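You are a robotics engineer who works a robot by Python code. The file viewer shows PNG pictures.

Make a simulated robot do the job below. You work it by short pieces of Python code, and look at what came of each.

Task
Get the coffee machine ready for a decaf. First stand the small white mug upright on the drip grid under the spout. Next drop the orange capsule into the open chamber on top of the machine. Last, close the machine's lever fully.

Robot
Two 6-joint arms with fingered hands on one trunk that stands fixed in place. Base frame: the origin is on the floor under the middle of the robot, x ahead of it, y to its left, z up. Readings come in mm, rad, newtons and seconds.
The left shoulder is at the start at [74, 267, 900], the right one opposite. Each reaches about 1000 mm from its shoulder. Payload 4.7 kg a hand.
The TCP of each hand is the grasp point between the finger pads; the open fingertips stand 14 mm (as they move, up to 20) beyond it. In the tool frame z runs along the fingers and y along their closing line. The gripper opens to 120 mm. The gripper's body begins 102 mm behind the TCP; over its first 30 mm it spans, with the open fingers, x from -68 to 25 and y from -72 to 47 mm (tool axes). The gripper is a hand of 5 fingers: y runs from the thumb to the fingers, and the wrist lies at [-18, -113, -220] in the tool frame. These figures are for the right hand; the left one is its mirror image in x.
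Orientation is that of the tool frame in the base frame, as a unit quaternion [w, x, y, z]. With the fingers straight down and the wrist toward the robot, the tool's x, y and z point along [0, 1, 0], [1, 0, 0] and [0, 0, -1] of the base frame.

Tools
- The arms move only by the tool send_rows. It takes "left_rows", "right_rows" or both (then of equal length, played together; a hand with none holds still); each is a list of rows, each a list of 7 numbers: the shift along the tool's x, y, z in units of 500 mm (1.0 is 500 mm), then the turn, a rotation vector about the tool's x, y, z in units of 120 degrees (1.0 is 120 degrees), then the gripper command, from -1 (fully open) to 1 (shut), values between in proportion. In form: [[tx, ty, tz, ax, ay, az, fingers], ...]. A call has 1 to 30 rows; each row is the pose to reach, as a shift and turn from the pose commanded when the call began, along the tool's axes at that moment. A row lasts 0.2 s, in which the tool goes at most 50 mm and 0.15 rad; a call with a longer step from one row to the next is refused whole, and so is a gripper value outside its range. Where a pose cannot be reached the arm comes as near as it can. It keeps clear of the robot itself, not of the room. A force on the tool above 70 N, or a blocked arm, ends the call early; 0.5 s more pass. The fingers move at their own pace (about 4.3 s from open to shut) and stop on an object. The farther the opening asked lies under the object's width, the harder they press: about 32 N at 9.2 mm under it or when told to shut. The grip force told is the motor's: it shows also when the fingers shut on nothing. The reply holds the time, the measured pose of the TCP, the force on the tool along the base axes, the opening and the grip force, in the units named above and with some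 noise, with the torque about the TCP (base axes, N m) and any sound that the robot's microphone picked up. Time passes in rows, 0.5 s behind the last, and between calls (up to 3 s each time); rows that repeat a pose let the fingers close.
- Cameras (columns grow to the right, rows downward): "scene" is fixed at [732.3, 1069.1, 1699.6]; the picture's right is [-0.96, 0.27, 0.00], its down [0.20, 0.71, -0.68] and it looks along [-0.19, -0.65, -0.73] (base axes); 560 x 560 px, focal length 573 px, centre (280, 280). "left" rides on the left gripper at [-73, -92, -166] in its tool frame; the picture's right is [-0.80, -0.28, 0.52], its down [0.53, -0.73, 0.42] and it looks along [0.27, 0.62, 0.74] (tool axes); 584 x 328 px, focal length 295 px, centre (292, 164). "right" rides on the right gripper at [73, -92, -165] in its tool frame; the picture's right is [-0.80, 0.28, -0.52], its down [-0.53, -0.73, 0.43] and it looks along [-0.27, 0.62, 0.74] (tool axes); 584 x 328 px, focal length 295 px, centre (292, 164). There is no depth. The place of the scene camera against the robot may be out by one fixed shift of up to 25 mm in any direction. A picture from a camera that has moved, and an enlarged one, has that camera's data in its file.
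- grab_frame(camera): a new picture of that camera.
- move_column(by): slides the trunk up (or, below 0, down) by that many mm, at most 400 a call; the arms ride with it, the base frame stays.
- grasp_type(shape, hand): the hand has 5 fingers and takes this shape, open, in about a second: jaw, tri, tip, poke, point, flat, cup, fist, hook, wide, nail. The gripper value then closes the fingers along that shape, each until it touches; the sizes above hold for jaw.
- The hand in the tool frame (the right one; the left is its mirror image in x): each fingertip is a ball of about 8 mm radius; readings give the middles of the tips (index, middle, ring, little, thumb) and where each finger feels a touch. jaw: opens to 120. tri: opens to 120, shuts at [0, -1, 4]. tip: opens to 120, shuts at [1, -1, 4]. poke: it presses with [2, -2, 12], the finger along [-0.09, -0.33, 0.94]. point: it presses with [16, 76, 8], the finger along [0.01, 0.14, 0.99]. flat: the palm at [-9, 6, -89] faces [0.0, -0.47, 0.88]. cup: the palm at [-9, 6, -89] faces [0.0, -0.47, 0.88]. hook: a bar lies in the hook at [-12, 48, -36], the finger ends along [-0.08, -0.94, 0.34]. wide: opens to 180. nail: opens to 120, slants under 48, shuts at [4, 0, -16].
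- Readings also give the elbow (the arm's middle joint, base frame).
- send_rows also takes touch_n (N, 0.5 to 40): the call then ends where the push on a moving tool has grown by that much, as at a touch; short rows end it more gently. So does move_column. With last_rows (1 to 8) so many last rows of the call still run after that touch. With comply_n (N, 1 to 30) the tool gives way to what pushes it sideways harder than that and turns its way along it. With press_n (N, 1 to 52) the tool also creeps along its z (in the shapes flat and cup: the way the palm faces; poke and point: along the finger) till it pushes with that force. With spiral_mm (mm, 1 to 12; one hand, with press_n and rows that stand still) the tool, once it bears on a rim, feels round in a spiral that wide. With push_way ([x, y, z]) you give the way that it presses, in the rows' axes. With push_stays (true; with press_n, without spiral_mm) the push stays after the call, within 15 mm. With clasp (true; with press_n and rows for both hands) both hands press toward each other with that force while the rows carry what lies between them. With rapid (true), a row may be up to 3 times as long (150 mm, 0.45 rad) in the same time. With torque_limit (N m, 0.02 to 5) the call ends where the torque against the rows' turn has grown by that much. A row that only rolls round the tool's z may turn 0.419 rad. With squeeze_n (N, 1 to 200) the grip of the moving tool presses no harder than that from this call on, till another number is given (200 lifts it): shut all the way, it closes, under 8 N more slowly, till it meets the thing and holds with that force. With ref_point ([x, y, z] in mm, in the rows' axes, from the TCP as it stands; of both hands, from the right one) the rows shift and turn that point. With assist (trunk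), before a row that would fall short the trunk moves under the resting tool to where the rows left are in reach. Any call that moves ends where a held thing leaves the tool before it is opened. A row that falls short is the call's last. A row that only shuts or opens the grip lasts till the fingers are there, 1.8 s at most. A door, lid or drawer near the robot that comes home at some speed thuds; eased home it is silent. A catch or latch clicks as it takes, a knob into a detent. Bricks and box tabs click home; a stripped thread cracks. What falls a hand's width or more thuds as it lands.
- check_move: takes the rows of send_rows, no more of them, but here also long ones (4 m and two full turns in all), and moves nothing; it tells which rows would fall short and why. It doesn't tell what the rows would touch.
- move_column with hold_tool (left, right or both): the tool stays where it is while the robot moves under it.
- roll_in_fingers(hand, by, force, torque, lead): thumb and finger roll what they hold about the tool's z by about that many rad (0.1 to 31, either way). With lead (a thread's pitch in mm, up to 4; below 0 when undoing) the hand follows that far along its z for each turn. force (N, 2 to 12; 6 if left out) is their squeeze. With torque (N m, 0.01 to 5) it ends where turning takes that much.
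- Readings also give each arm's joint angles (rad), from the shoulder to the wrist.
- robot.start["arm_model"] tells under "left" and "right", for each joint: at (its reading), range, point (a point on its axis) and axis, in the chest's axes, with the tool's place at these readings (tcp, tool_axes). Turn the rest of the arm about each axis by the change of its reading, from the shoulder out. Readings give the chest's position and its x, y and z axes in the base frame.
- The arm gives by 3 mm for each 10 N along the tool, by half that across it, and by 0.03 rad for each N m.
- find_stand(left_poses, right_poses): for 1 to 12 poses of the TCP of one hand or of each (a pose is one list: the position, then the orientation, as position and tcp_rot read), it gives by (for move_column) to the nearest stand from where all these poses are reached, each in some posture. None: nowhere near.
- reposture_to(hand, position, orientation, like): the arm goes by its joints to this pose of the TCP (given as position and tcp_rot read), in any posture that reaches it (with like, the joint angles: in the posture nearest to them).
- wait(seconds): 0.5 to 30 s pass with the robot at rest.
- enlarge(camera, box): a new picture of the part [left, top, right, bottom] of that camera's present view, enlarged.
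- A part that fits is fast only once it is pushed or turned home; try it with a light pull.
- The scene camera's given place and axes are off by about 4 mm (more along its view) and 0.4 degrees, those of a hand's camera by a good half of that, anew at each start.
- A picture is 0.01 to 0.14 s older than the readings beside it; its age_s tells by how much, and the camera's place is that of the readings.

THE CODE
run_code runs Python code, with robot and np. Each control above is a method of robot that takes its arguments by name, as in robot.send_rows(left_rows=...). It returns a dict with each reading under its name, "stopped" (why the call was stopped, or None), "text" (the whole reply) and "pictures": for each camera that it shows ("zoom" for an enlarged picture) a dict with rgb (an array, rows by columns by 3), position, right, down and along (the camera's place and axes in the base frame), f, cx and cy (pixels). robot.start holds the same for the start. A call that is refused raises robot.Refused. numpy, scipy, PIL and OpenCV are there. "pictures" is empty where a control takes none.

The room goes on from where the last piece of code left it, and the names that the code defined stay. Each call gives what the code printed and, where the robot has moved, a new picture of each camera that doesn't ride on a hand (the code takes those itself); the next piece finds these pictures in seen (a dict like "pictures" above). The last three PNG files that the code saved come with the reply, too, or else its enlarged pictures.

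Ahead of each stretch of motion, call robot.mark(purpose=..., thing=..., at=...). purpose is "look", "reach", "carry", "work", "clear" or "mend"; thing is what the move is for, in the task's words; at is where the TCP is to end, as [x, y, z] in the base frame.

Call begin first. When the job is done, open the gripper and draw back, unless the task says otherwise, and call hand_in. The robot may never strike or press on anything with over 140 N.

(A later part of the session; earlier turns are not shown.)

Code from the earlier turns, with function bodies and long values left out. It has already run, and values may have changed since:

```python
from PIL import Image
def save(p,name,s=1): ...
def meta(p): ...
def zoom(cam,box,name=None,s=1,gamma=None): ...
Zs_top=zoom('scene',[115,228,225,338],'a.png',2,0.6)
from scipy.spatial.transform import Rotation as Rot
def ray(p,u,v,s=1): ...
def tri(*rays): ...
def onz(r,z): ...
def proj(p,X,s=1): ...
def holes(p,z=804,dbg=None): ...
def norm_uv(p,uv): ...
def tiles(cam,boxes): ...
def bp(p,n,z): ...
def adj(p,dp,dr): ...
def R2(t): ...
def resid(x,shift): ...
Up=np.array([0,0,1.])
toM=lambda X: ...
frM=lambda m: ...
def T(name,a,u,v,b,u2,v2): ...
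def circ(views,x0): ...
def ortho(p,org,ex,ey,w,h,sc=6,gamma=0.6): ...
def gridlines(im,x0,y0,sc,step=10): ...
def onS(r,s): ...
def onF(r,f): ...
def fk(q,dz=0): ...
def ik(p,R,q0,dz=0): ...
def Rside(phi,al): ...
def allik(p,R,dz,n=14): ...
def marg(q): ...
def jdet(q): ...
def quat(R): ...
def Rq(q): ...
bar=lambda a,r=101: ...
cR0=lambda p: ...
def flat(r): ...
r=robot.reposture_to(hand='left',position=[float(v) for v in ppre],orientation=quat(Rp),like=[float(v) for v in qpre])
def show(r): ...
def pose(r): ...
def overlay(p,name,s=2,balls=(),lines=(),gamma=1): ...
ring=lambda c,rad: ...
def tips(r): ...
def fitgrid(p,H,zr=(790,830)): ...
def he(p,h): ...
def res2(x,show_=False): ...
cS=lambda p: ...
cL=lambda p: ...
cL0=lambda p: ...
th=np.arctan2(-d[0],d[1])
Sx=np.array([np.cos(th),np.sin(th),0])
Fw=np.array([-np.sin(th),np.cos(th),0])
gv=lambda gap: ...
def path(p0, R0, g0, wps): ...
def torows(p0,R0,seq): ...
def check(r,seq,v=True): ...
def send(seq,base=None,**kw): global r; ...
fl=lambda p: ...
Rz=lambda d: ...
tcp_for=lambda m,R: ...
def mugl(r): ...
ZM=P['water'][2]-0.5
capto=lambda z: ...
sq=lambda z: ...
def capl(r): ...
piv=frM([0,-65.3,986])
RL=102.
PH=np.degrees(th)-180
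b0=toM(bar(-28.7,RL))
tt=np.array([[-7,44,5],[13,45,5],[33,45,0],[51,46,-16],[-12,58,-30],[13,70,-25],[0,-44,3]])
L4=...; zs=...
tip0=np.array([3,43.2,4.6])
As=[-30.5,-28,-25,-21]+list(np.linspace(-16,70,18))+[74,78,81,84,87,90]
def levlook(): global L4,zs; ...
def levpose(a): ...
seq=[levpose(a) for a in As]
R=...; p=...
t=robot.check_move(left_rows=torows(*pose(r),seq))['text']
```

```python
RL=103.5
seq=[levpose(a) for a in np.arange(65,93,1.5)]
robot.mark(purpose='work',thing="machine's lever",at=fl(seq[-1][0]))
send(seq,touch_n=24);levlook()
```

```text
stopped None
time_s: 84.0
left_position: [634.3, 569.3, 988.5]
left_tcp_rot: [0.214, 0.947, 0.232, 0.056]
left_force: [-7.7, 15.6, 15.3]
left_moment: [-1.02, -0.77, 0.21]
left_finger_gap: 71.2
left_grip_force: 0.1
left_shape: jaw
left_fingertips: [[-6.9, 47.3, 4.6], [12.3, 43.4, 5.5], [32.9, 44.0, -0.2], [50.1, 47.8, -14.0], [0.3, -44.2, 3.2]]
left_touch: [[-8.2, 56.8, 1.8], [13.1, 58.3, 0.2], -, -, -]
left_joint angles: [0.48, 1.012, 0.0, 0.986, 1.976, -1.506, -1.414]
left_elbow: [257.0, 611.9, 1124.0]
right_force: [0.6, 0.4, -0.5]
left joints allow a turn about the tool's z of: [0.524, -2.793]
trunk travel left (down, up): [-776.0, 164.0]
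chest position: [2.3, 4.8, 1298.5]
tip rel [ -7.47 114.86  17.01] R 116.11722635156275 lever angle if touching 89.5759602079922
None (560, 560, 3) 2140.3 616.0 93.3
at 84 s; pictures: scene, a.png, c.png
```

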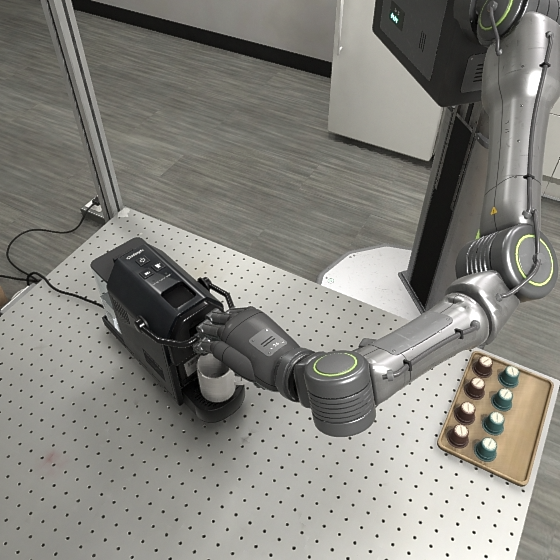

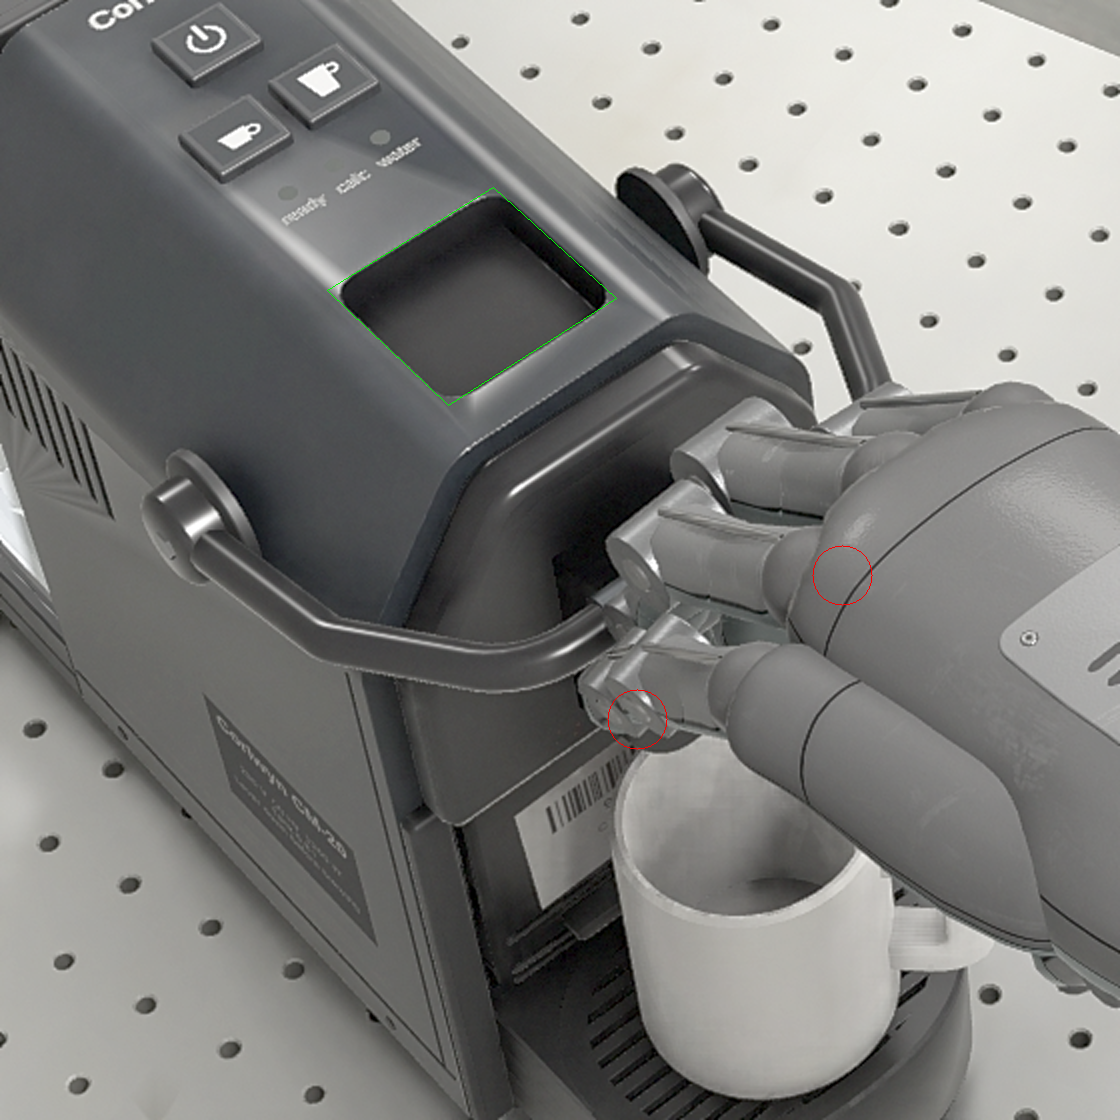

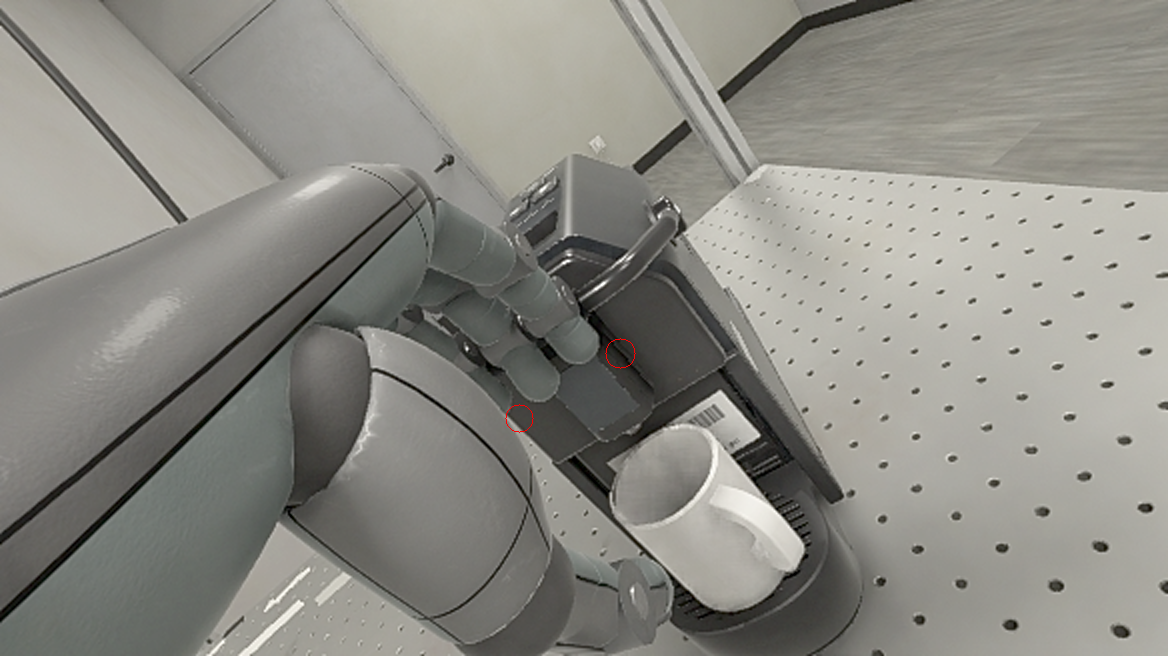

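```python
def levang(m): m=m-toM(piv);return round(float(np.degrees(np.arctan2(m[1],m[2]))),1),round(float(np.hypot(m[1],m[2])),1)
print('sleeve end',levang(onS(ray(cS(zs),607,622,2),27.3)))
for s_ in (62,63.5,65):
    print('kinks',s_,levang(onS(ray(cS(zs),322,640,2),s_)),levang(onS(ray(cS(zs),838,297,2),-s_)),'open',levang(onS(ray(cS(Zs_top),82,680,2),s_)),levang(onS(ray(cS(Zs_top),790,255,2),-s_)))
zA=zoom('scene',[125,295,225,375],'a.png',2,.55)
zB=zoom('left',[240,90,400,200],'b.png',2,.55)
print(r.keys())
```

```text
sleeve end (73.6, 102.5)
kinks 62 (90.7, 42.3) (66.4, 67.7) open (-51.1, 56.0) (-21.4, 63.2)
kinks 63.5 (84.7, 45.9) (68.0, 64.6) open (-44.9, 56.1) (-24.5, 61.6)
kinks 65 (79.7, 49.9) (69.8, 61.6) open (-38.9, 56.8) (-27.7, 60.2)
a.png (560, 560, 3) 3210.4 868.0 -28.0
b.png (328, 584, 3) 880.6 208.5 220.7
dict_keys(['stopped', 'text', 'time_s', 'left_position', 'left_tcp_rot', 'left_force', 'left_moment', 'left_finger_gap', 'left_grip_force', 'left_shape', 'left_fingertips', 'left_touch', 'left_joint angles', 'left_elbow', 'right_position', 'right_tcp_rot', 'right_force', 'right_moment', 'right_finger_gap', 'right_grip_force', 'right_shape', 'right_fingertips', 'right_joint angles', 'right_elbow', "left joints allow a turn about the tool's z of", 'trunk travel left (down, up)', 'chest position', 'chest axes', 'pictures'])
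at 84 s; pictures: a.png, b.png
```

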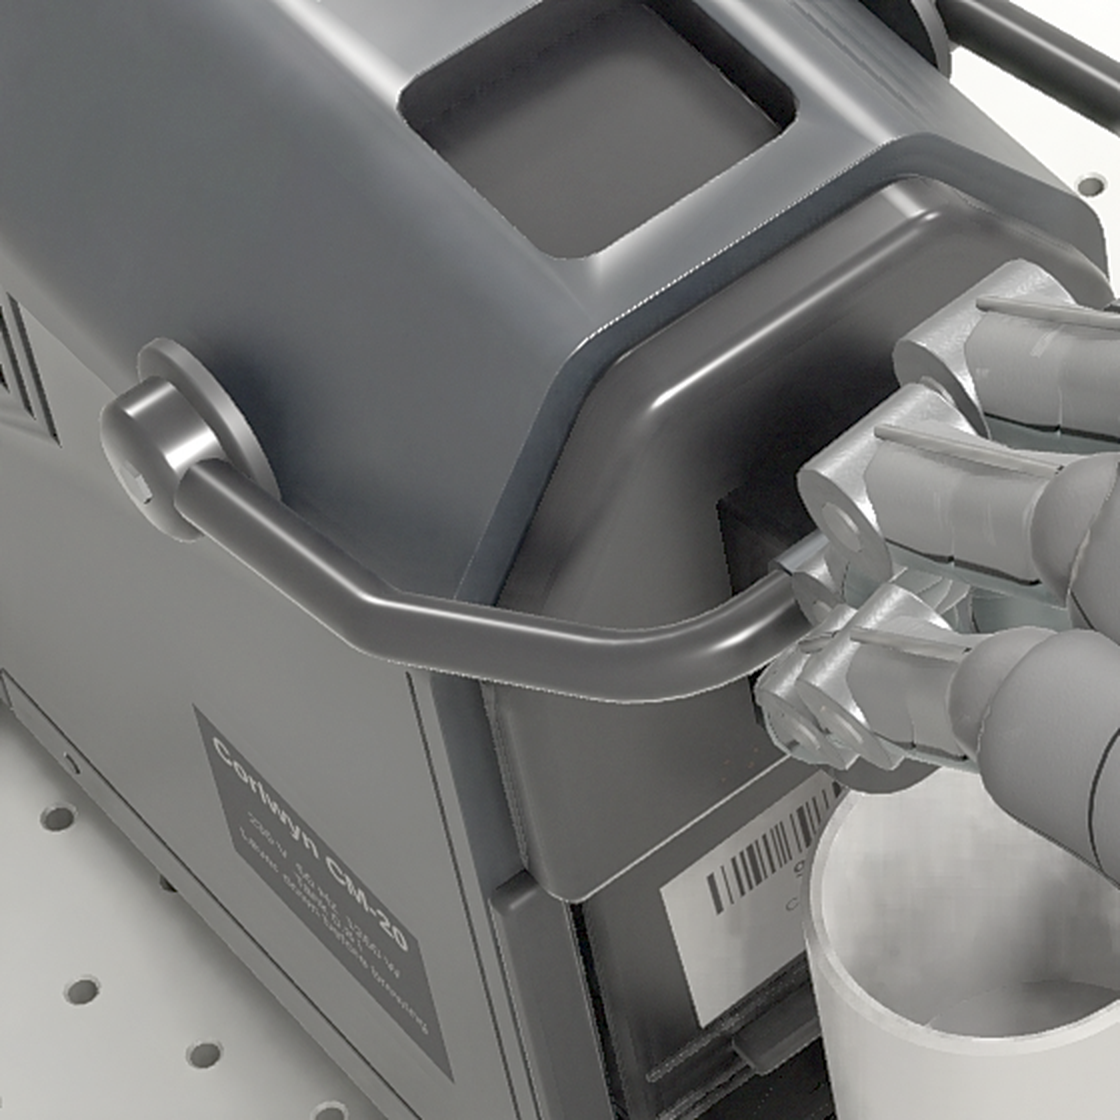

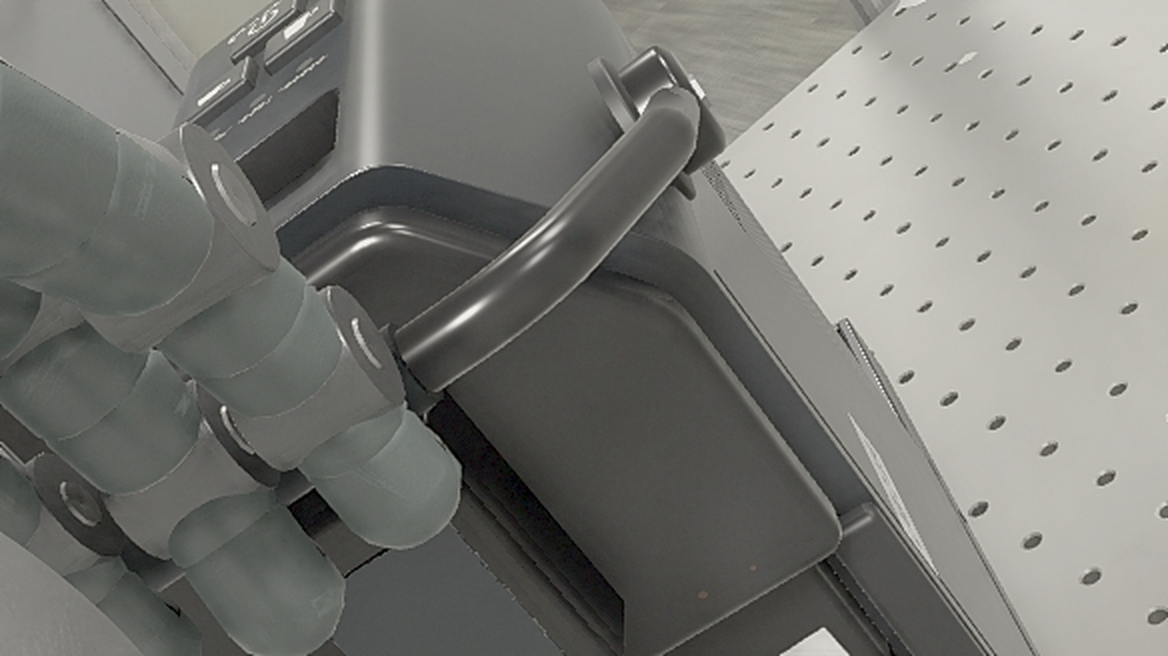

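```python
pc,Rcm,_=seq[-1]
Rb=lambda be:Rot.from_rotvec(-Sx*np.radians(be)).as_matrix()@Rside(PH,90)
def tipat(F,z,be): R=Rb(be);return frM([-7,F,z])-R@tip0,R,70
seq=path(pc,Rcm,70,[(3,*tipat(55,1008,25)),(3,*tipat(50,1034,18)),(4,*tipat(25.5,1035,10))])
print([toM(a+b@tip0).round() for a,b,g in seq]);check(r,seq,False)
robot.mark(purpose='mend',thing="machine's lever",at=fl(seq[-1][0]))
send(seq,base=(pc,Rcm));levlook()
zB=zoom('left',[220,130,400,240],'b.png',2,.55)
```

```text
[array([ -7.,  43., 998.]), array([  -7.,   51., 1003.]), array([  -7.,   55., 1008.]), array([  -7.,   54., 1017.]), array([  -7.,   52., 1028.]), array([  -7.,   50., 1034.]), array([  -7.,   45., 1035.]), array([  -7.,   37., 1035.]), array([  -7.,   29., 1035.]), array([  -7.,   26., 1035.])]
n 10 step 13.1 0.05 jstep 0.06 margin 0.41 err 0.0
stopped None
time_s: 86.5
left_position: [642.0, 552.5, 1030.8]
left_tcp_rot: [0.074, 0.969, 0.236, 0.017]
left_force: [-0.3, -0.9, 0.7]
left_moment: [0.03, -0.02, 0.02]
left_finger_gap: 70.2
left_grip_force: 0.0
left_shape: jaw
left_fingertips: [[-7.5, 43.5, 5.1], [13.0, 44.5, 4.7], [32.9, 44.0, -0.2], [50.1, 47.8, -14.0], [0.3, -44.2, 3.2]]
left_joint angles: [0.565, 1.028, 0.0, 1.203, 1.677, -1.588, -1.114]
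left_elbow: [278.8, 610.1, 1147.9]
right_force: [-0.2, 0.0, -0.6]
left joints allow a turn about the tool's z of: [0.524, -2.269]
trunk travel left (down, up): [-776.0, 164.0]
chest position: [5.9, 2.8, 1297.9]
tip rel [-8.24 93.94 46.79] R 104.94775707309685 lever angle if touching 71.52507718837477
None (560, 560, 3) 2140.3 616.0 93.3
b.png (328, 584, 3) 880.6 238.3 101.4
at 86 s; pictures: scene, a.png, c.png, b.png
```

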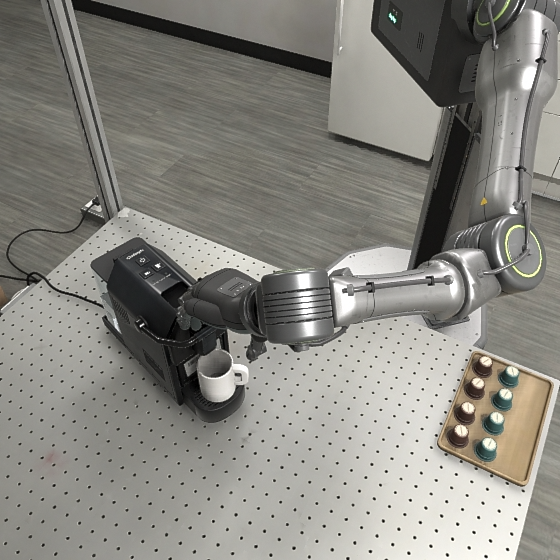

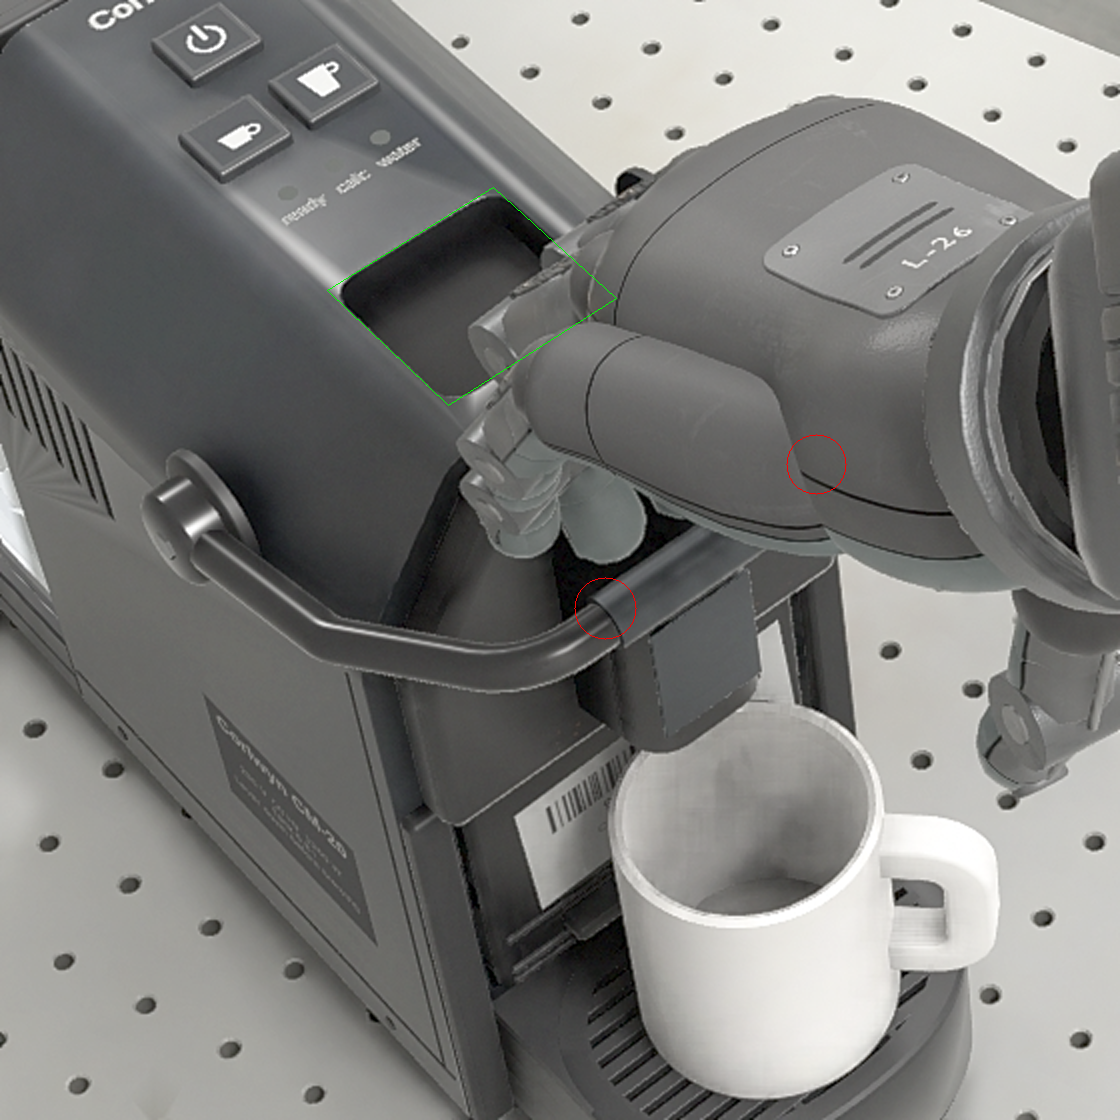

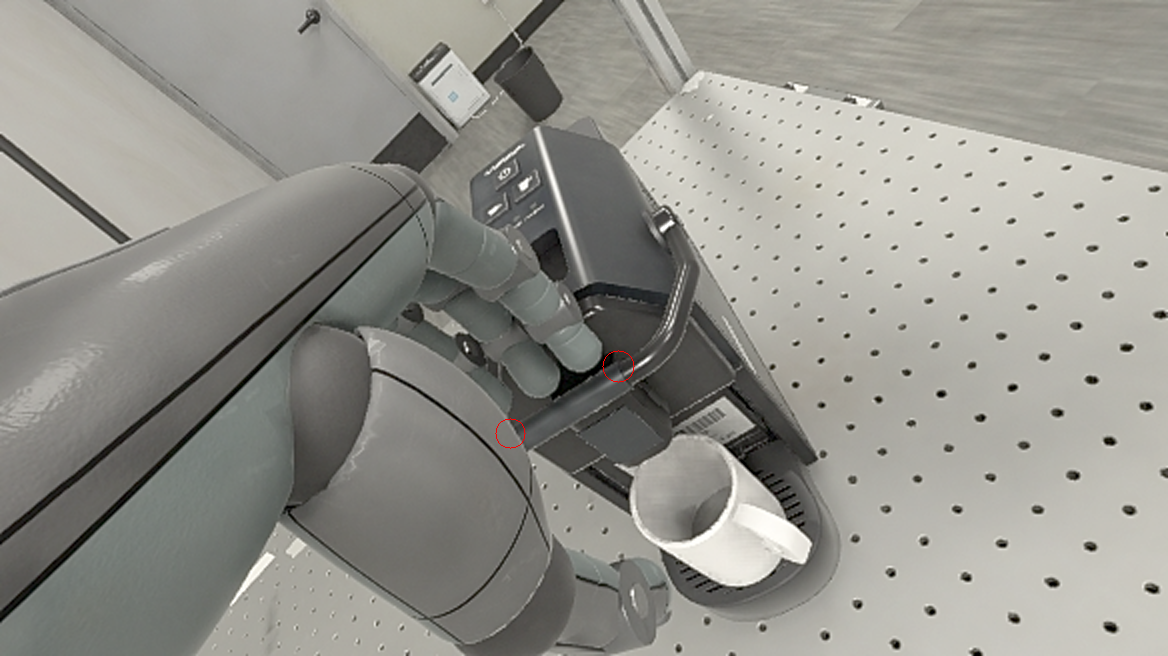

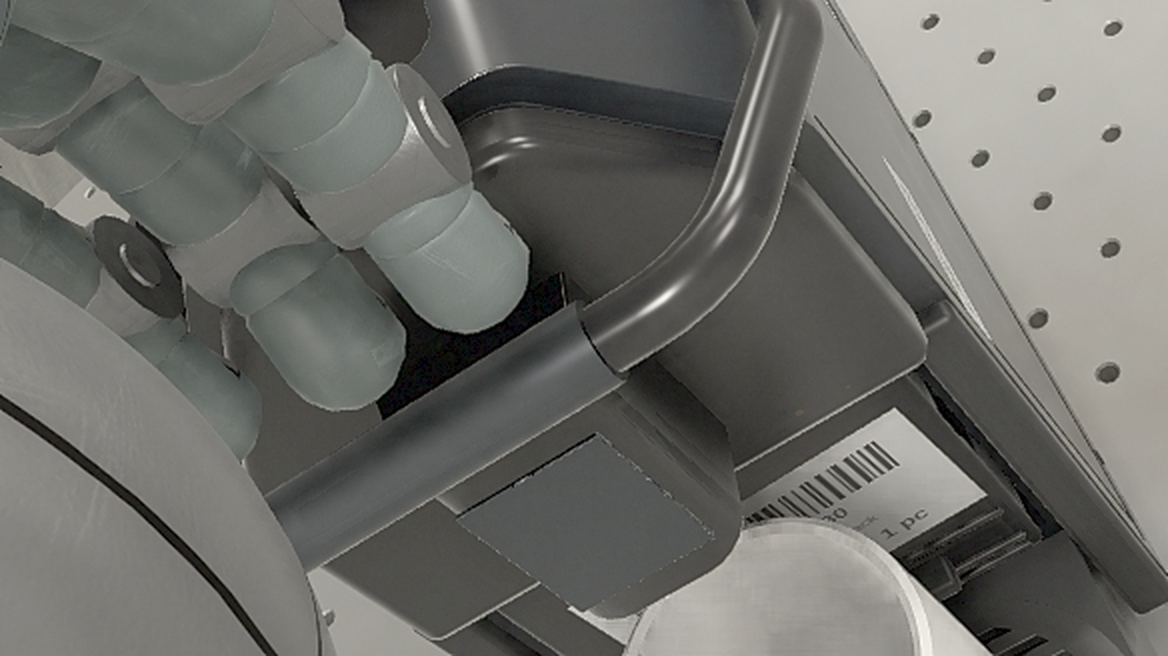

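```python
def side(rr): o,d=rr;d=d-Sx*(d@Sx);return o-Sx*toM(o)[0],d/np.linalg.norm(d)
bm=toM(tri(side(ray(cS(zs),655,587,2)),side(ray(cL(zB),480,413,2)))[0]);print(bm,levang(bm))
before=zoom('scene',[125,305,185,365])
a0,RL=levang(bm);p,R=pose(r)
def pp(a):
    ar=np.radians(a);return bar(a,RL-2.5)-14.3*(np.cos(ar)*Fw-np.sin(ar)*Up)-8*Sx-R@tip0,R,70
seq=[pp(a) for a in np.arange(a0-2,a0+14,1.0)]
print(toM(p+R@tip0),[toM(a+b@tip0).round() for a,b,g in seq[::3]])
robot.mark(purpose='work',thing="machine's lever",at=fl(seq[-1][0]))
send(seq,touch_n=30);levlook()
after=zoom('scene',[125,305,185,365])
Image.fromarray((255*(np.hstack([before['rgb'],after['rgb']])/255.)**.6).astype(np.uint8)).save('b.png')
```

```text
[   0.     28.02 1007.92] (76.8, 95.9)
None (560, 560, 3) 5350.6 1446.7 -233.3
[  -8.24   28.64 1032.79] [array([  -8.,   21., 1024.]), array([  -8.,   23., 1020.]), array([  -8.,   25., 1015.]), array([  -8.,   26., 1010.]), array([  -8.,   27., 1005.]), array([  -8.,   28., 1001.])]
stopped None
time_s: 90.6
left_position: [647.0, 546.8, 1003.0]
left_tcp_rot: [0.082, 0.969, 0.231, 0.023]
left_force: [4.3, -9.8, 8.7]
left_moment: [-0.27, -0.25, -0.11]
left_finger_gap: 69.4
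left_grip_force: 0.1
left_shape: jaw
left_fingertips: [[-6.6, 42.7, 5.4], [13.2, 42.9, 4.8], [32.9, 44.8, 1.2], [50.1, 47.8, -14.0], [0.3, -44.2, 3.2]]
left_touch: [[-7.8, 39.0, -1.9], [12.0, 40.5, 6.9], [32.5, 39.1, -2.1], -, -]
left_joint angles: [0.548, 0.993, 0.0, 1.166, 1.667, -1.564, -1.173]
left_elbow: [281.6, 606.0, 1129.6]
right_force: [0.2, -0.6, 0.2]
left joints allow a turn about the tool's z of: [0.524, -2.269]
trunk travel left (down, up): [-776.0, 164.0]
chest position: [6.4, 1.2, 1298.6]
tip rel [-6.77 86.61 19.81] R 88.85085623092857 lever angle if touching 85.1144220012355
None (560, 560, 3) 2140.3 616.0 93.3
None (560, 560, 3) 5350.6 1446.7 -233.3
at 91 s; pictures: scene, a.png, c.png, b.png
```

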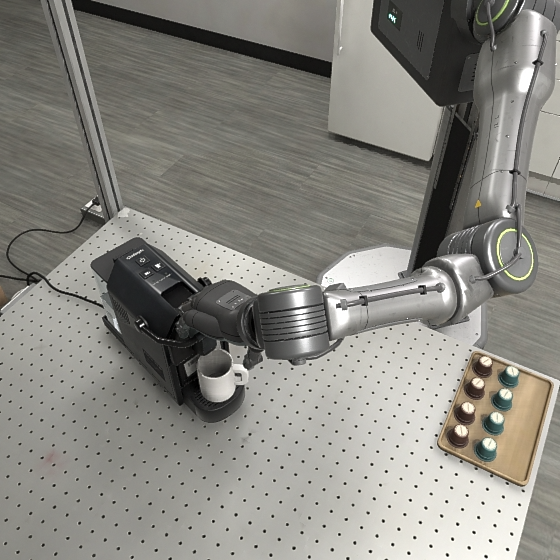

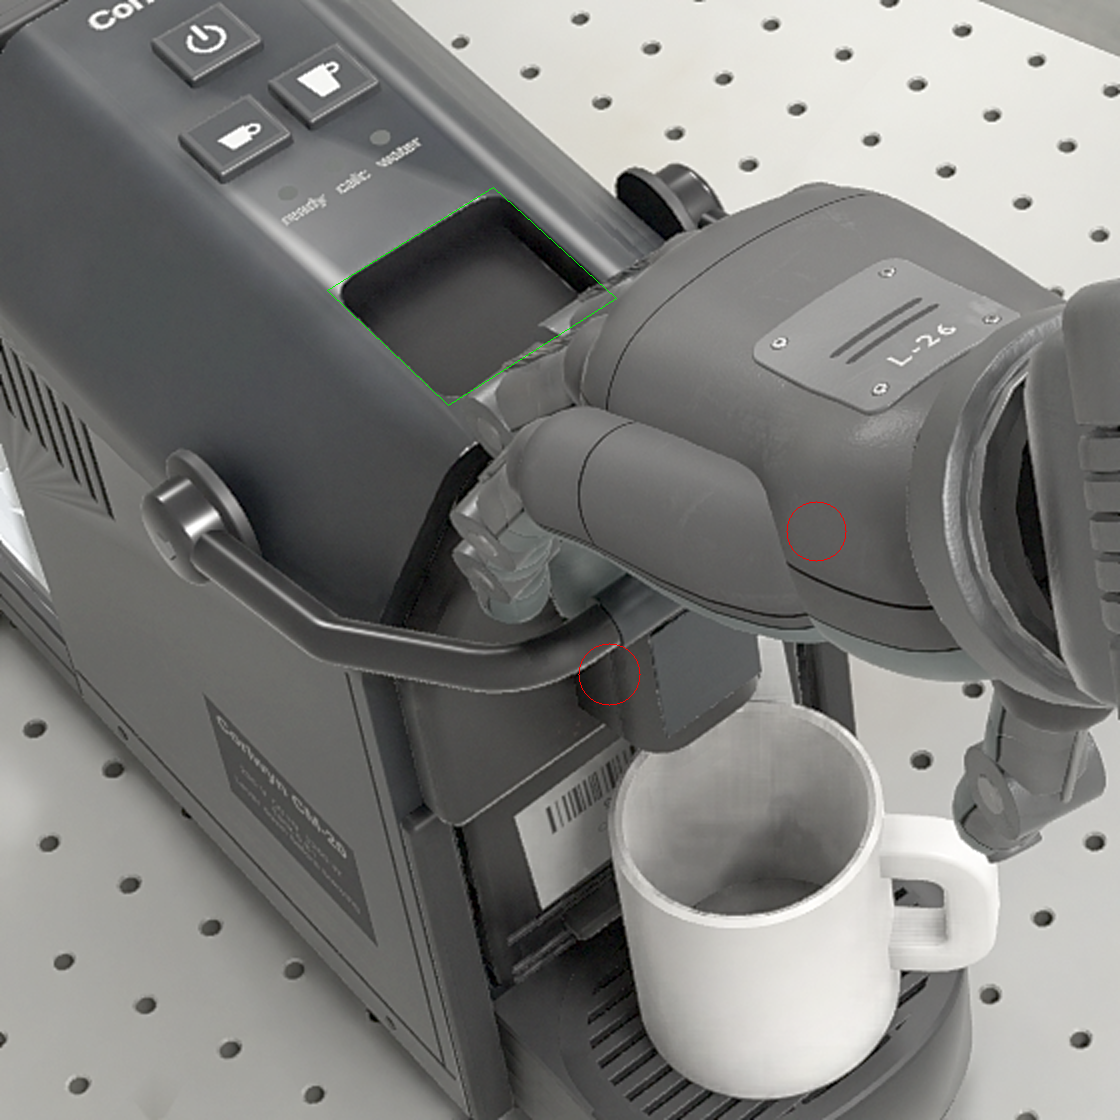

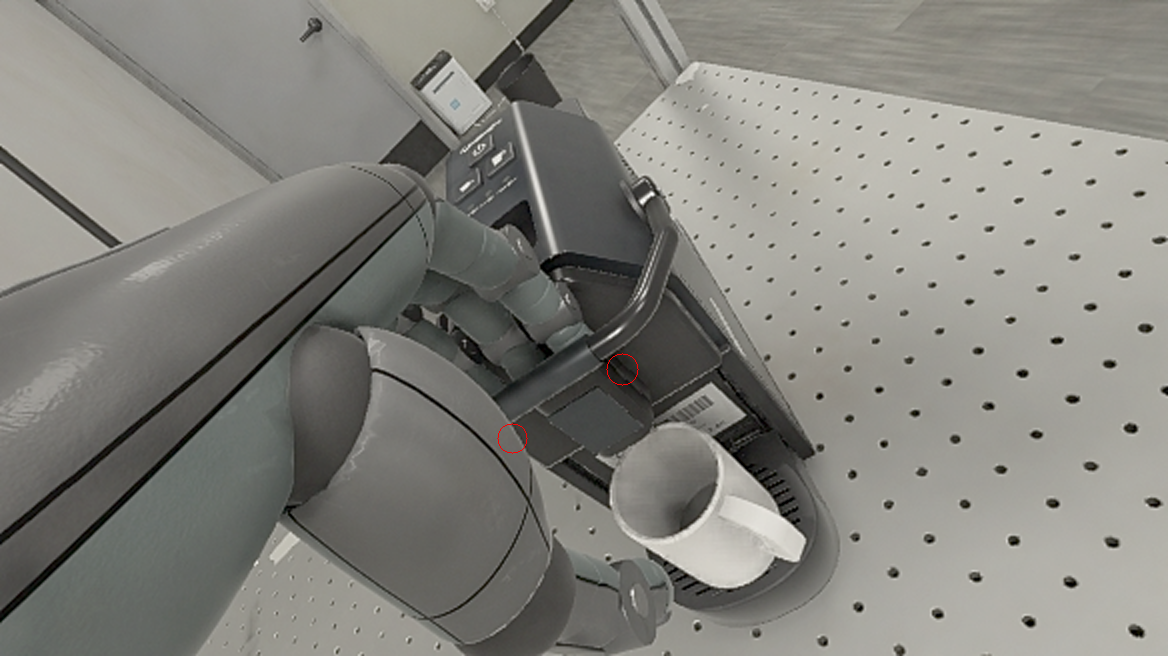

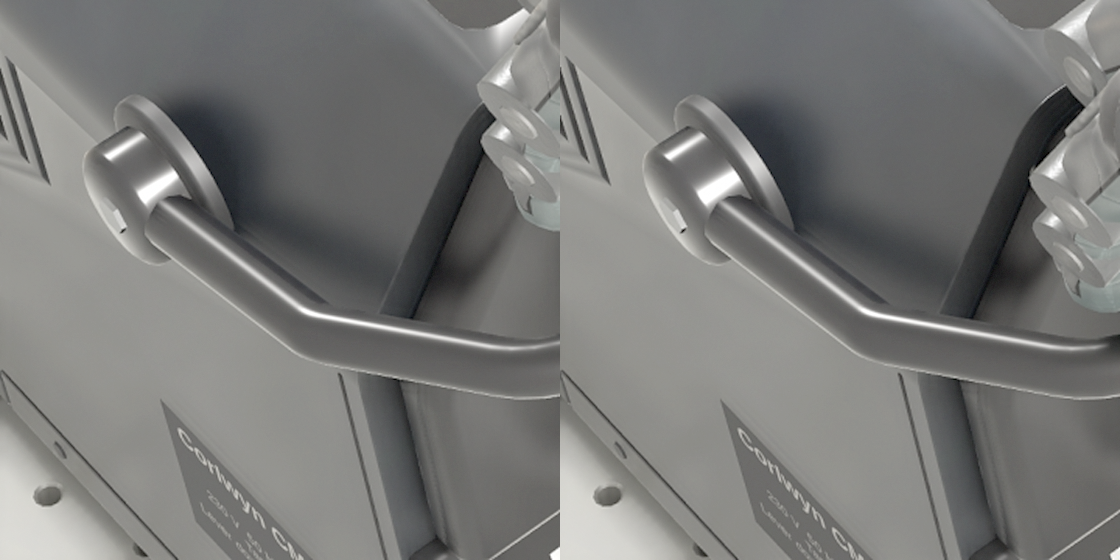

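```python
p,R=pose(r)
for t in r['left_touch'][:3]: print('touch',toM(p+R@np.array(t)))
print('bar by touch',toM(p+R@np.array([0,34.2,-6])))
zC=zoom('left',[230,130,390,230],'b.png',2,.55)
for nm,m in [('hand prev',onS(ray(cL(zB),603,341,2),-27.3)),('scene',onS(ray(cS(zs),605,623,2),27.3)),('hand now',onS(ray(cL(L4),597,348,2),-27.3))]: print(nm,m,levang(m))
print('tri',toM(tri(ray(cL(zB),603,341,2),(lambda o,d:(o-54.6*Sx,d))(*ray(cS(zs),605,623,2)))[0]))
print('cmd tip',toM(seq[-1][0]+seq[-1][1]@tip0),'meas',toM(p+R@tip0))
```

```text
touch [ -17.61   26.56 1011.44]
touch [   2.25   23.58 1003.15]
touch [  22.69   26.49 1011.92]
bar by touch [  -9.83   31.98 1014.71]
b.png (328, 584, 3) 968.7 233.0 111.5
hand prev [ -27.3    34.22 1014.  ] (74.3, 103.4)
scene [  27.3    32.24 1013.73] (74.1, 101.4)
hand now [ -27.3    33.16 1013.2 ] (74.6, 102.2)
tri [ -27.11   32.77 1013.38]
cmd tip [  -8.     28.05 1000.63] meas [  -6.77   21.31 1005.81]
at 91 s; pictures: b.png
```

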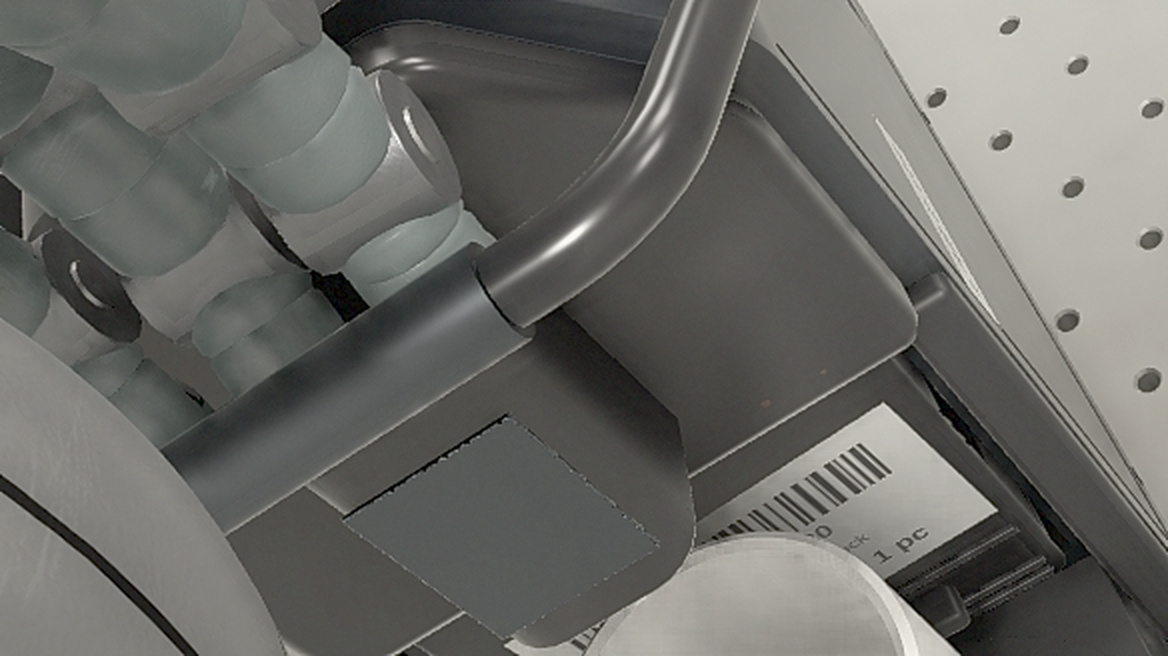

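```python
RL=102.;a0=74.3
pc,Rcm,_=seq[-1];notch=np.array([3,-1,15.6]);Rn=Rb(16)
def ftip(F,z,be,g): R=Rb(be);return frM([-7,F,z])-R@np.array([3,8.2+g/2,4.6]),R,g
pn=bar(a0,RL)-7*Sx-Rn@(notch+[0,0,8]);print(toM(pn+Rn@[3,8.2,4.6]))
seq=[ftip(21,1006,10,70),ftip(17,1012,10,70),ftip(15,1021,10,70),ftip(15,1031,11,66),ftip(16,1036,12,60)]
for k,g in enumerate(np.linspace(54.5,0,11)): seq.append(ftip(16.3+.2*k,1036-.3*k,12+.4*k,g))
seq.append((pn,Rn,0))
check(r,seq,False)
robot.mark(purpose='mend',thing="machine's lever",at=fl(pn))
send(seq,base=(pc,Rcm))
def look2():
    global zs,zC
    p,R=pose(r);m=toM(p+R@notch);print('notch',m,levang(m))
    B=[(bar(a0,RL)+27.3*Sx,6.3),(bar(a0,RL)-27.3*Sx,6.3)]
    zs=zoom('scene',[115,255,265,405]);overlay(cS(zs),'a.png',2,B,[sq(ZM)],.6)
    zC=zoom('left',[220,140,400,250]);overlay(cL(zC),'c.png',2,B,[],.6)
    after=zoom('scene',[125,305,185,365])
    Image.fromarray((255*(np.hstack([before['rgb'],after['rgb']])/255.)**.6).astype(np.uint8)).save('b.png')
look2();print([toM(t) for t,_ in tips(r)])
```

```text
[  -7.     29.29 1034.4 ]
n 17 step 11.1 0.017 jstep 0.02 margin 0.43 err 0.0
stopped None
time_s: 94.6
left_position: [661.3, 523.9, 1035.3]
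left_tcp_rot: [0.135, 0.963, 0.23, 0.034]
left_force: [0.4, 1.0, -0.1]
left_moment: [-0.01, 0.0, -0.01]
left_finger_gap: 0.2
left_grip_force: 6.5
left_shape: jaw
left_fingertips: [[-5.8, 6.0, 5.1], [11.8, 5.1, 2.9], [33.5, 4.3, -0.3], [51.7, 7.9, -14.2], [0.9, -4.3, 1.6]]
left_joint angles: [0.569, 0.997, 0.0, 1.189, 1.765, -1.527, -1.138]
left_elbow: [284.0, 600.0, 1133.6]
right_force: [-0.3, 0.3, 0.4]
left joints allow a turn about the tool's z of: [0.524, -2.269]
trunk travel left (down, up): [-776.0, 164.0]
chest position: [6.0, 2.5, 1300.2]
notch [  -4.28   34.44 1020.04] (71.2, 105.4)
None (560, 560, 3) 2140.3 616.0 93.3
None (328, 584, 3) 880.6 238.3 71.6
None (560, 560, 3) 5350.6 1446.7 -233.3
[array([ -13.12,   30.6 , 1032.03]), array([   4.47,   32.08, 1033.96]), array([  26.16,   33.75, 1036.89]), array([  44.31,   34.14, 1051.3 ]), array([  -6.43,   41.47, 1032.58])]
at 95 s; pictures: scene, a.png, c.png, b.png
```

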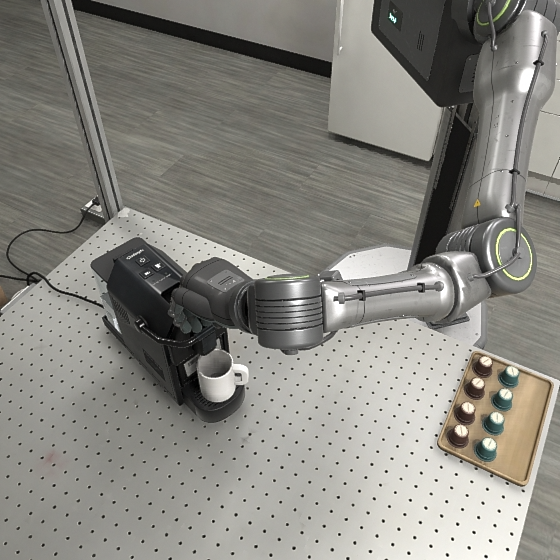

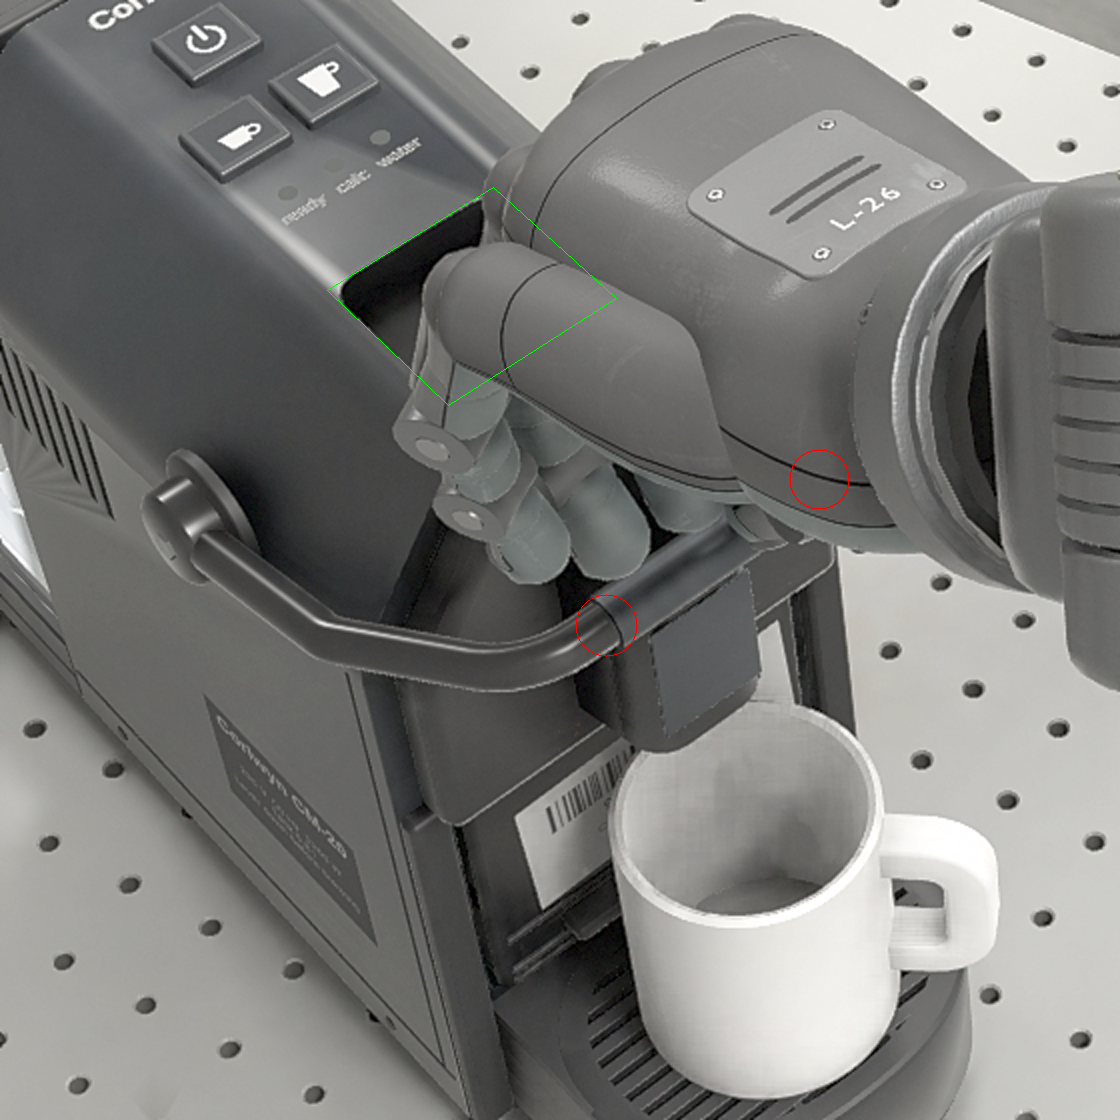

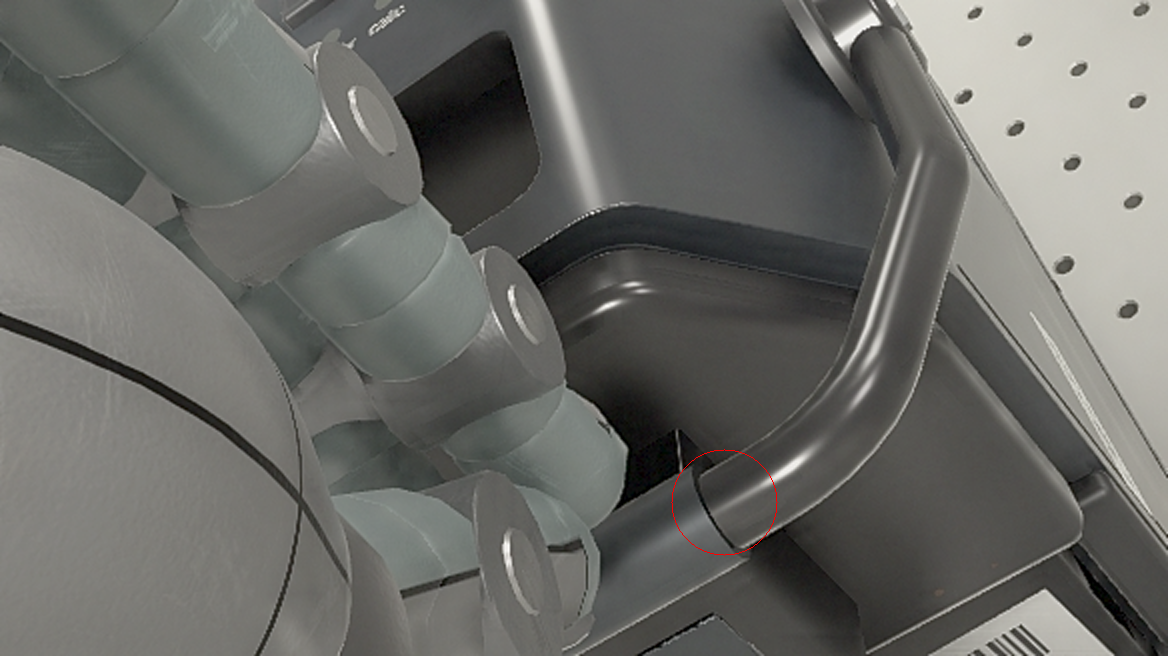

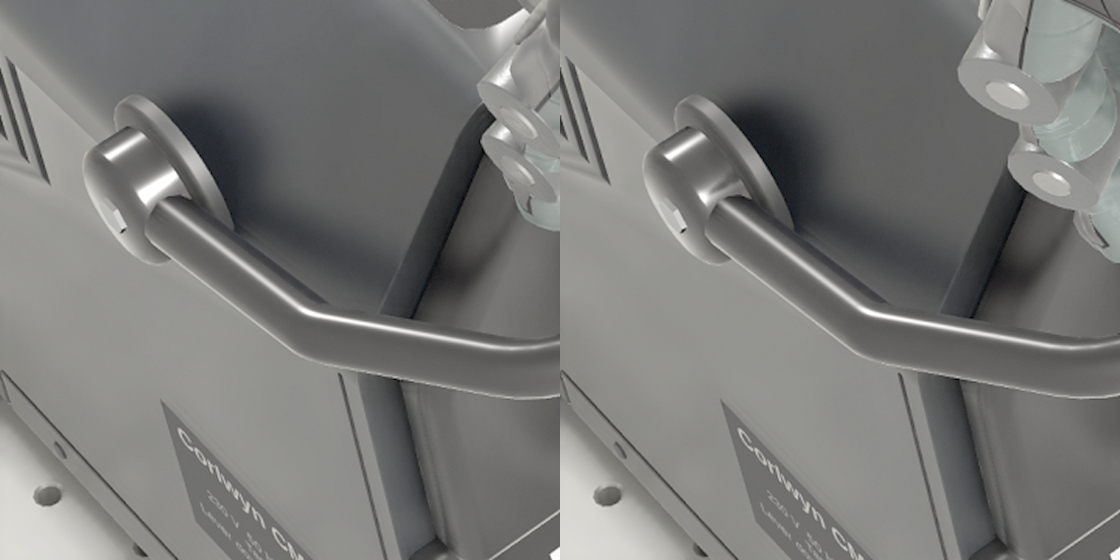

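```python
notch=np.array([3,-3.4,15.9]);p,R=pose(r);print(levang(toM(p+R@notch)))
def pq(a,be,rr): R=Rb(be);return bar(a,rr)-4.3*Sx-R@notch,R,0
seq=[pq(72,12,105.5),pq(72.5,8,103),pq(73.2,4,101.5)]+[pq(a,4,101.3) for a in np.arange(74,86.1,.8)]
check(r,seq,False)
robot.mark(purpose='work',thing="machine's lever",at=fl(pq(a0,4,101.3)[0]))
send(seq,touch_n=33);look2()
```

```text
(72.0, 107.2)
n 19 step 3.6 0.07 jstep 0.09 margin 0.36 err 0.0
stopped stopped in row 19 (left hand): the force on the tool changed by as much as was asked; the commanded pose now lies on the row's line, as far along as the tool got
time_s: 99.4
left_position: [663.5, 518.8, 1028.0]
left_tcp_rot: [0.036, 0.973, 0.228, 0.01]
left_force: [-0.2, -2.3, 5.2]
left_moment: [-0.04, 0.06, -0.03]
left_finger_gap: 0.2
left_grip_force: 5.3
left_shape: jaw
left_fingertips: [[-8.1, 4.8, 6.4], [13.0, 6.9, 5.0], [32.7, 1.2, 0.7], [50.2, 4.0, -14.1], [0.6, -4.9, 2.4]]
left_touch: [-, [16.9, 2.9, 13.0], -, -, -]
left_joint angles: [0.637, 0.948, 0.0, 1.236, 1.527, -1.646, -1.044]
left_elbow: [312.4, 585.3, 1134.6]
right_force: [-0.5, -0.6, 0.6]
left joints allow a turn about the tool's z of: [0.524, -2.094]
trunk travel left (down, up): [-776.0, 164.0]
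chest position: [4.8, 2.9, 1298.0]
stopped in row 19 (left hand): the force on the tool changed by as much as was asked; the commanded pose now lies on the row's line, as far along as the tool got
notch [  -4.61   34.41 1011.9 ] (75.4, 103.0)
None (560, 560, 3) 2140.3 616.0 93.3
None (328, 584, 3) 880.6 238.3 71.6
None (560, 560, 3) 5350.6 1446.7 -233.3
at 99 s; pictures: scene, a.png, c.png, b.png
```

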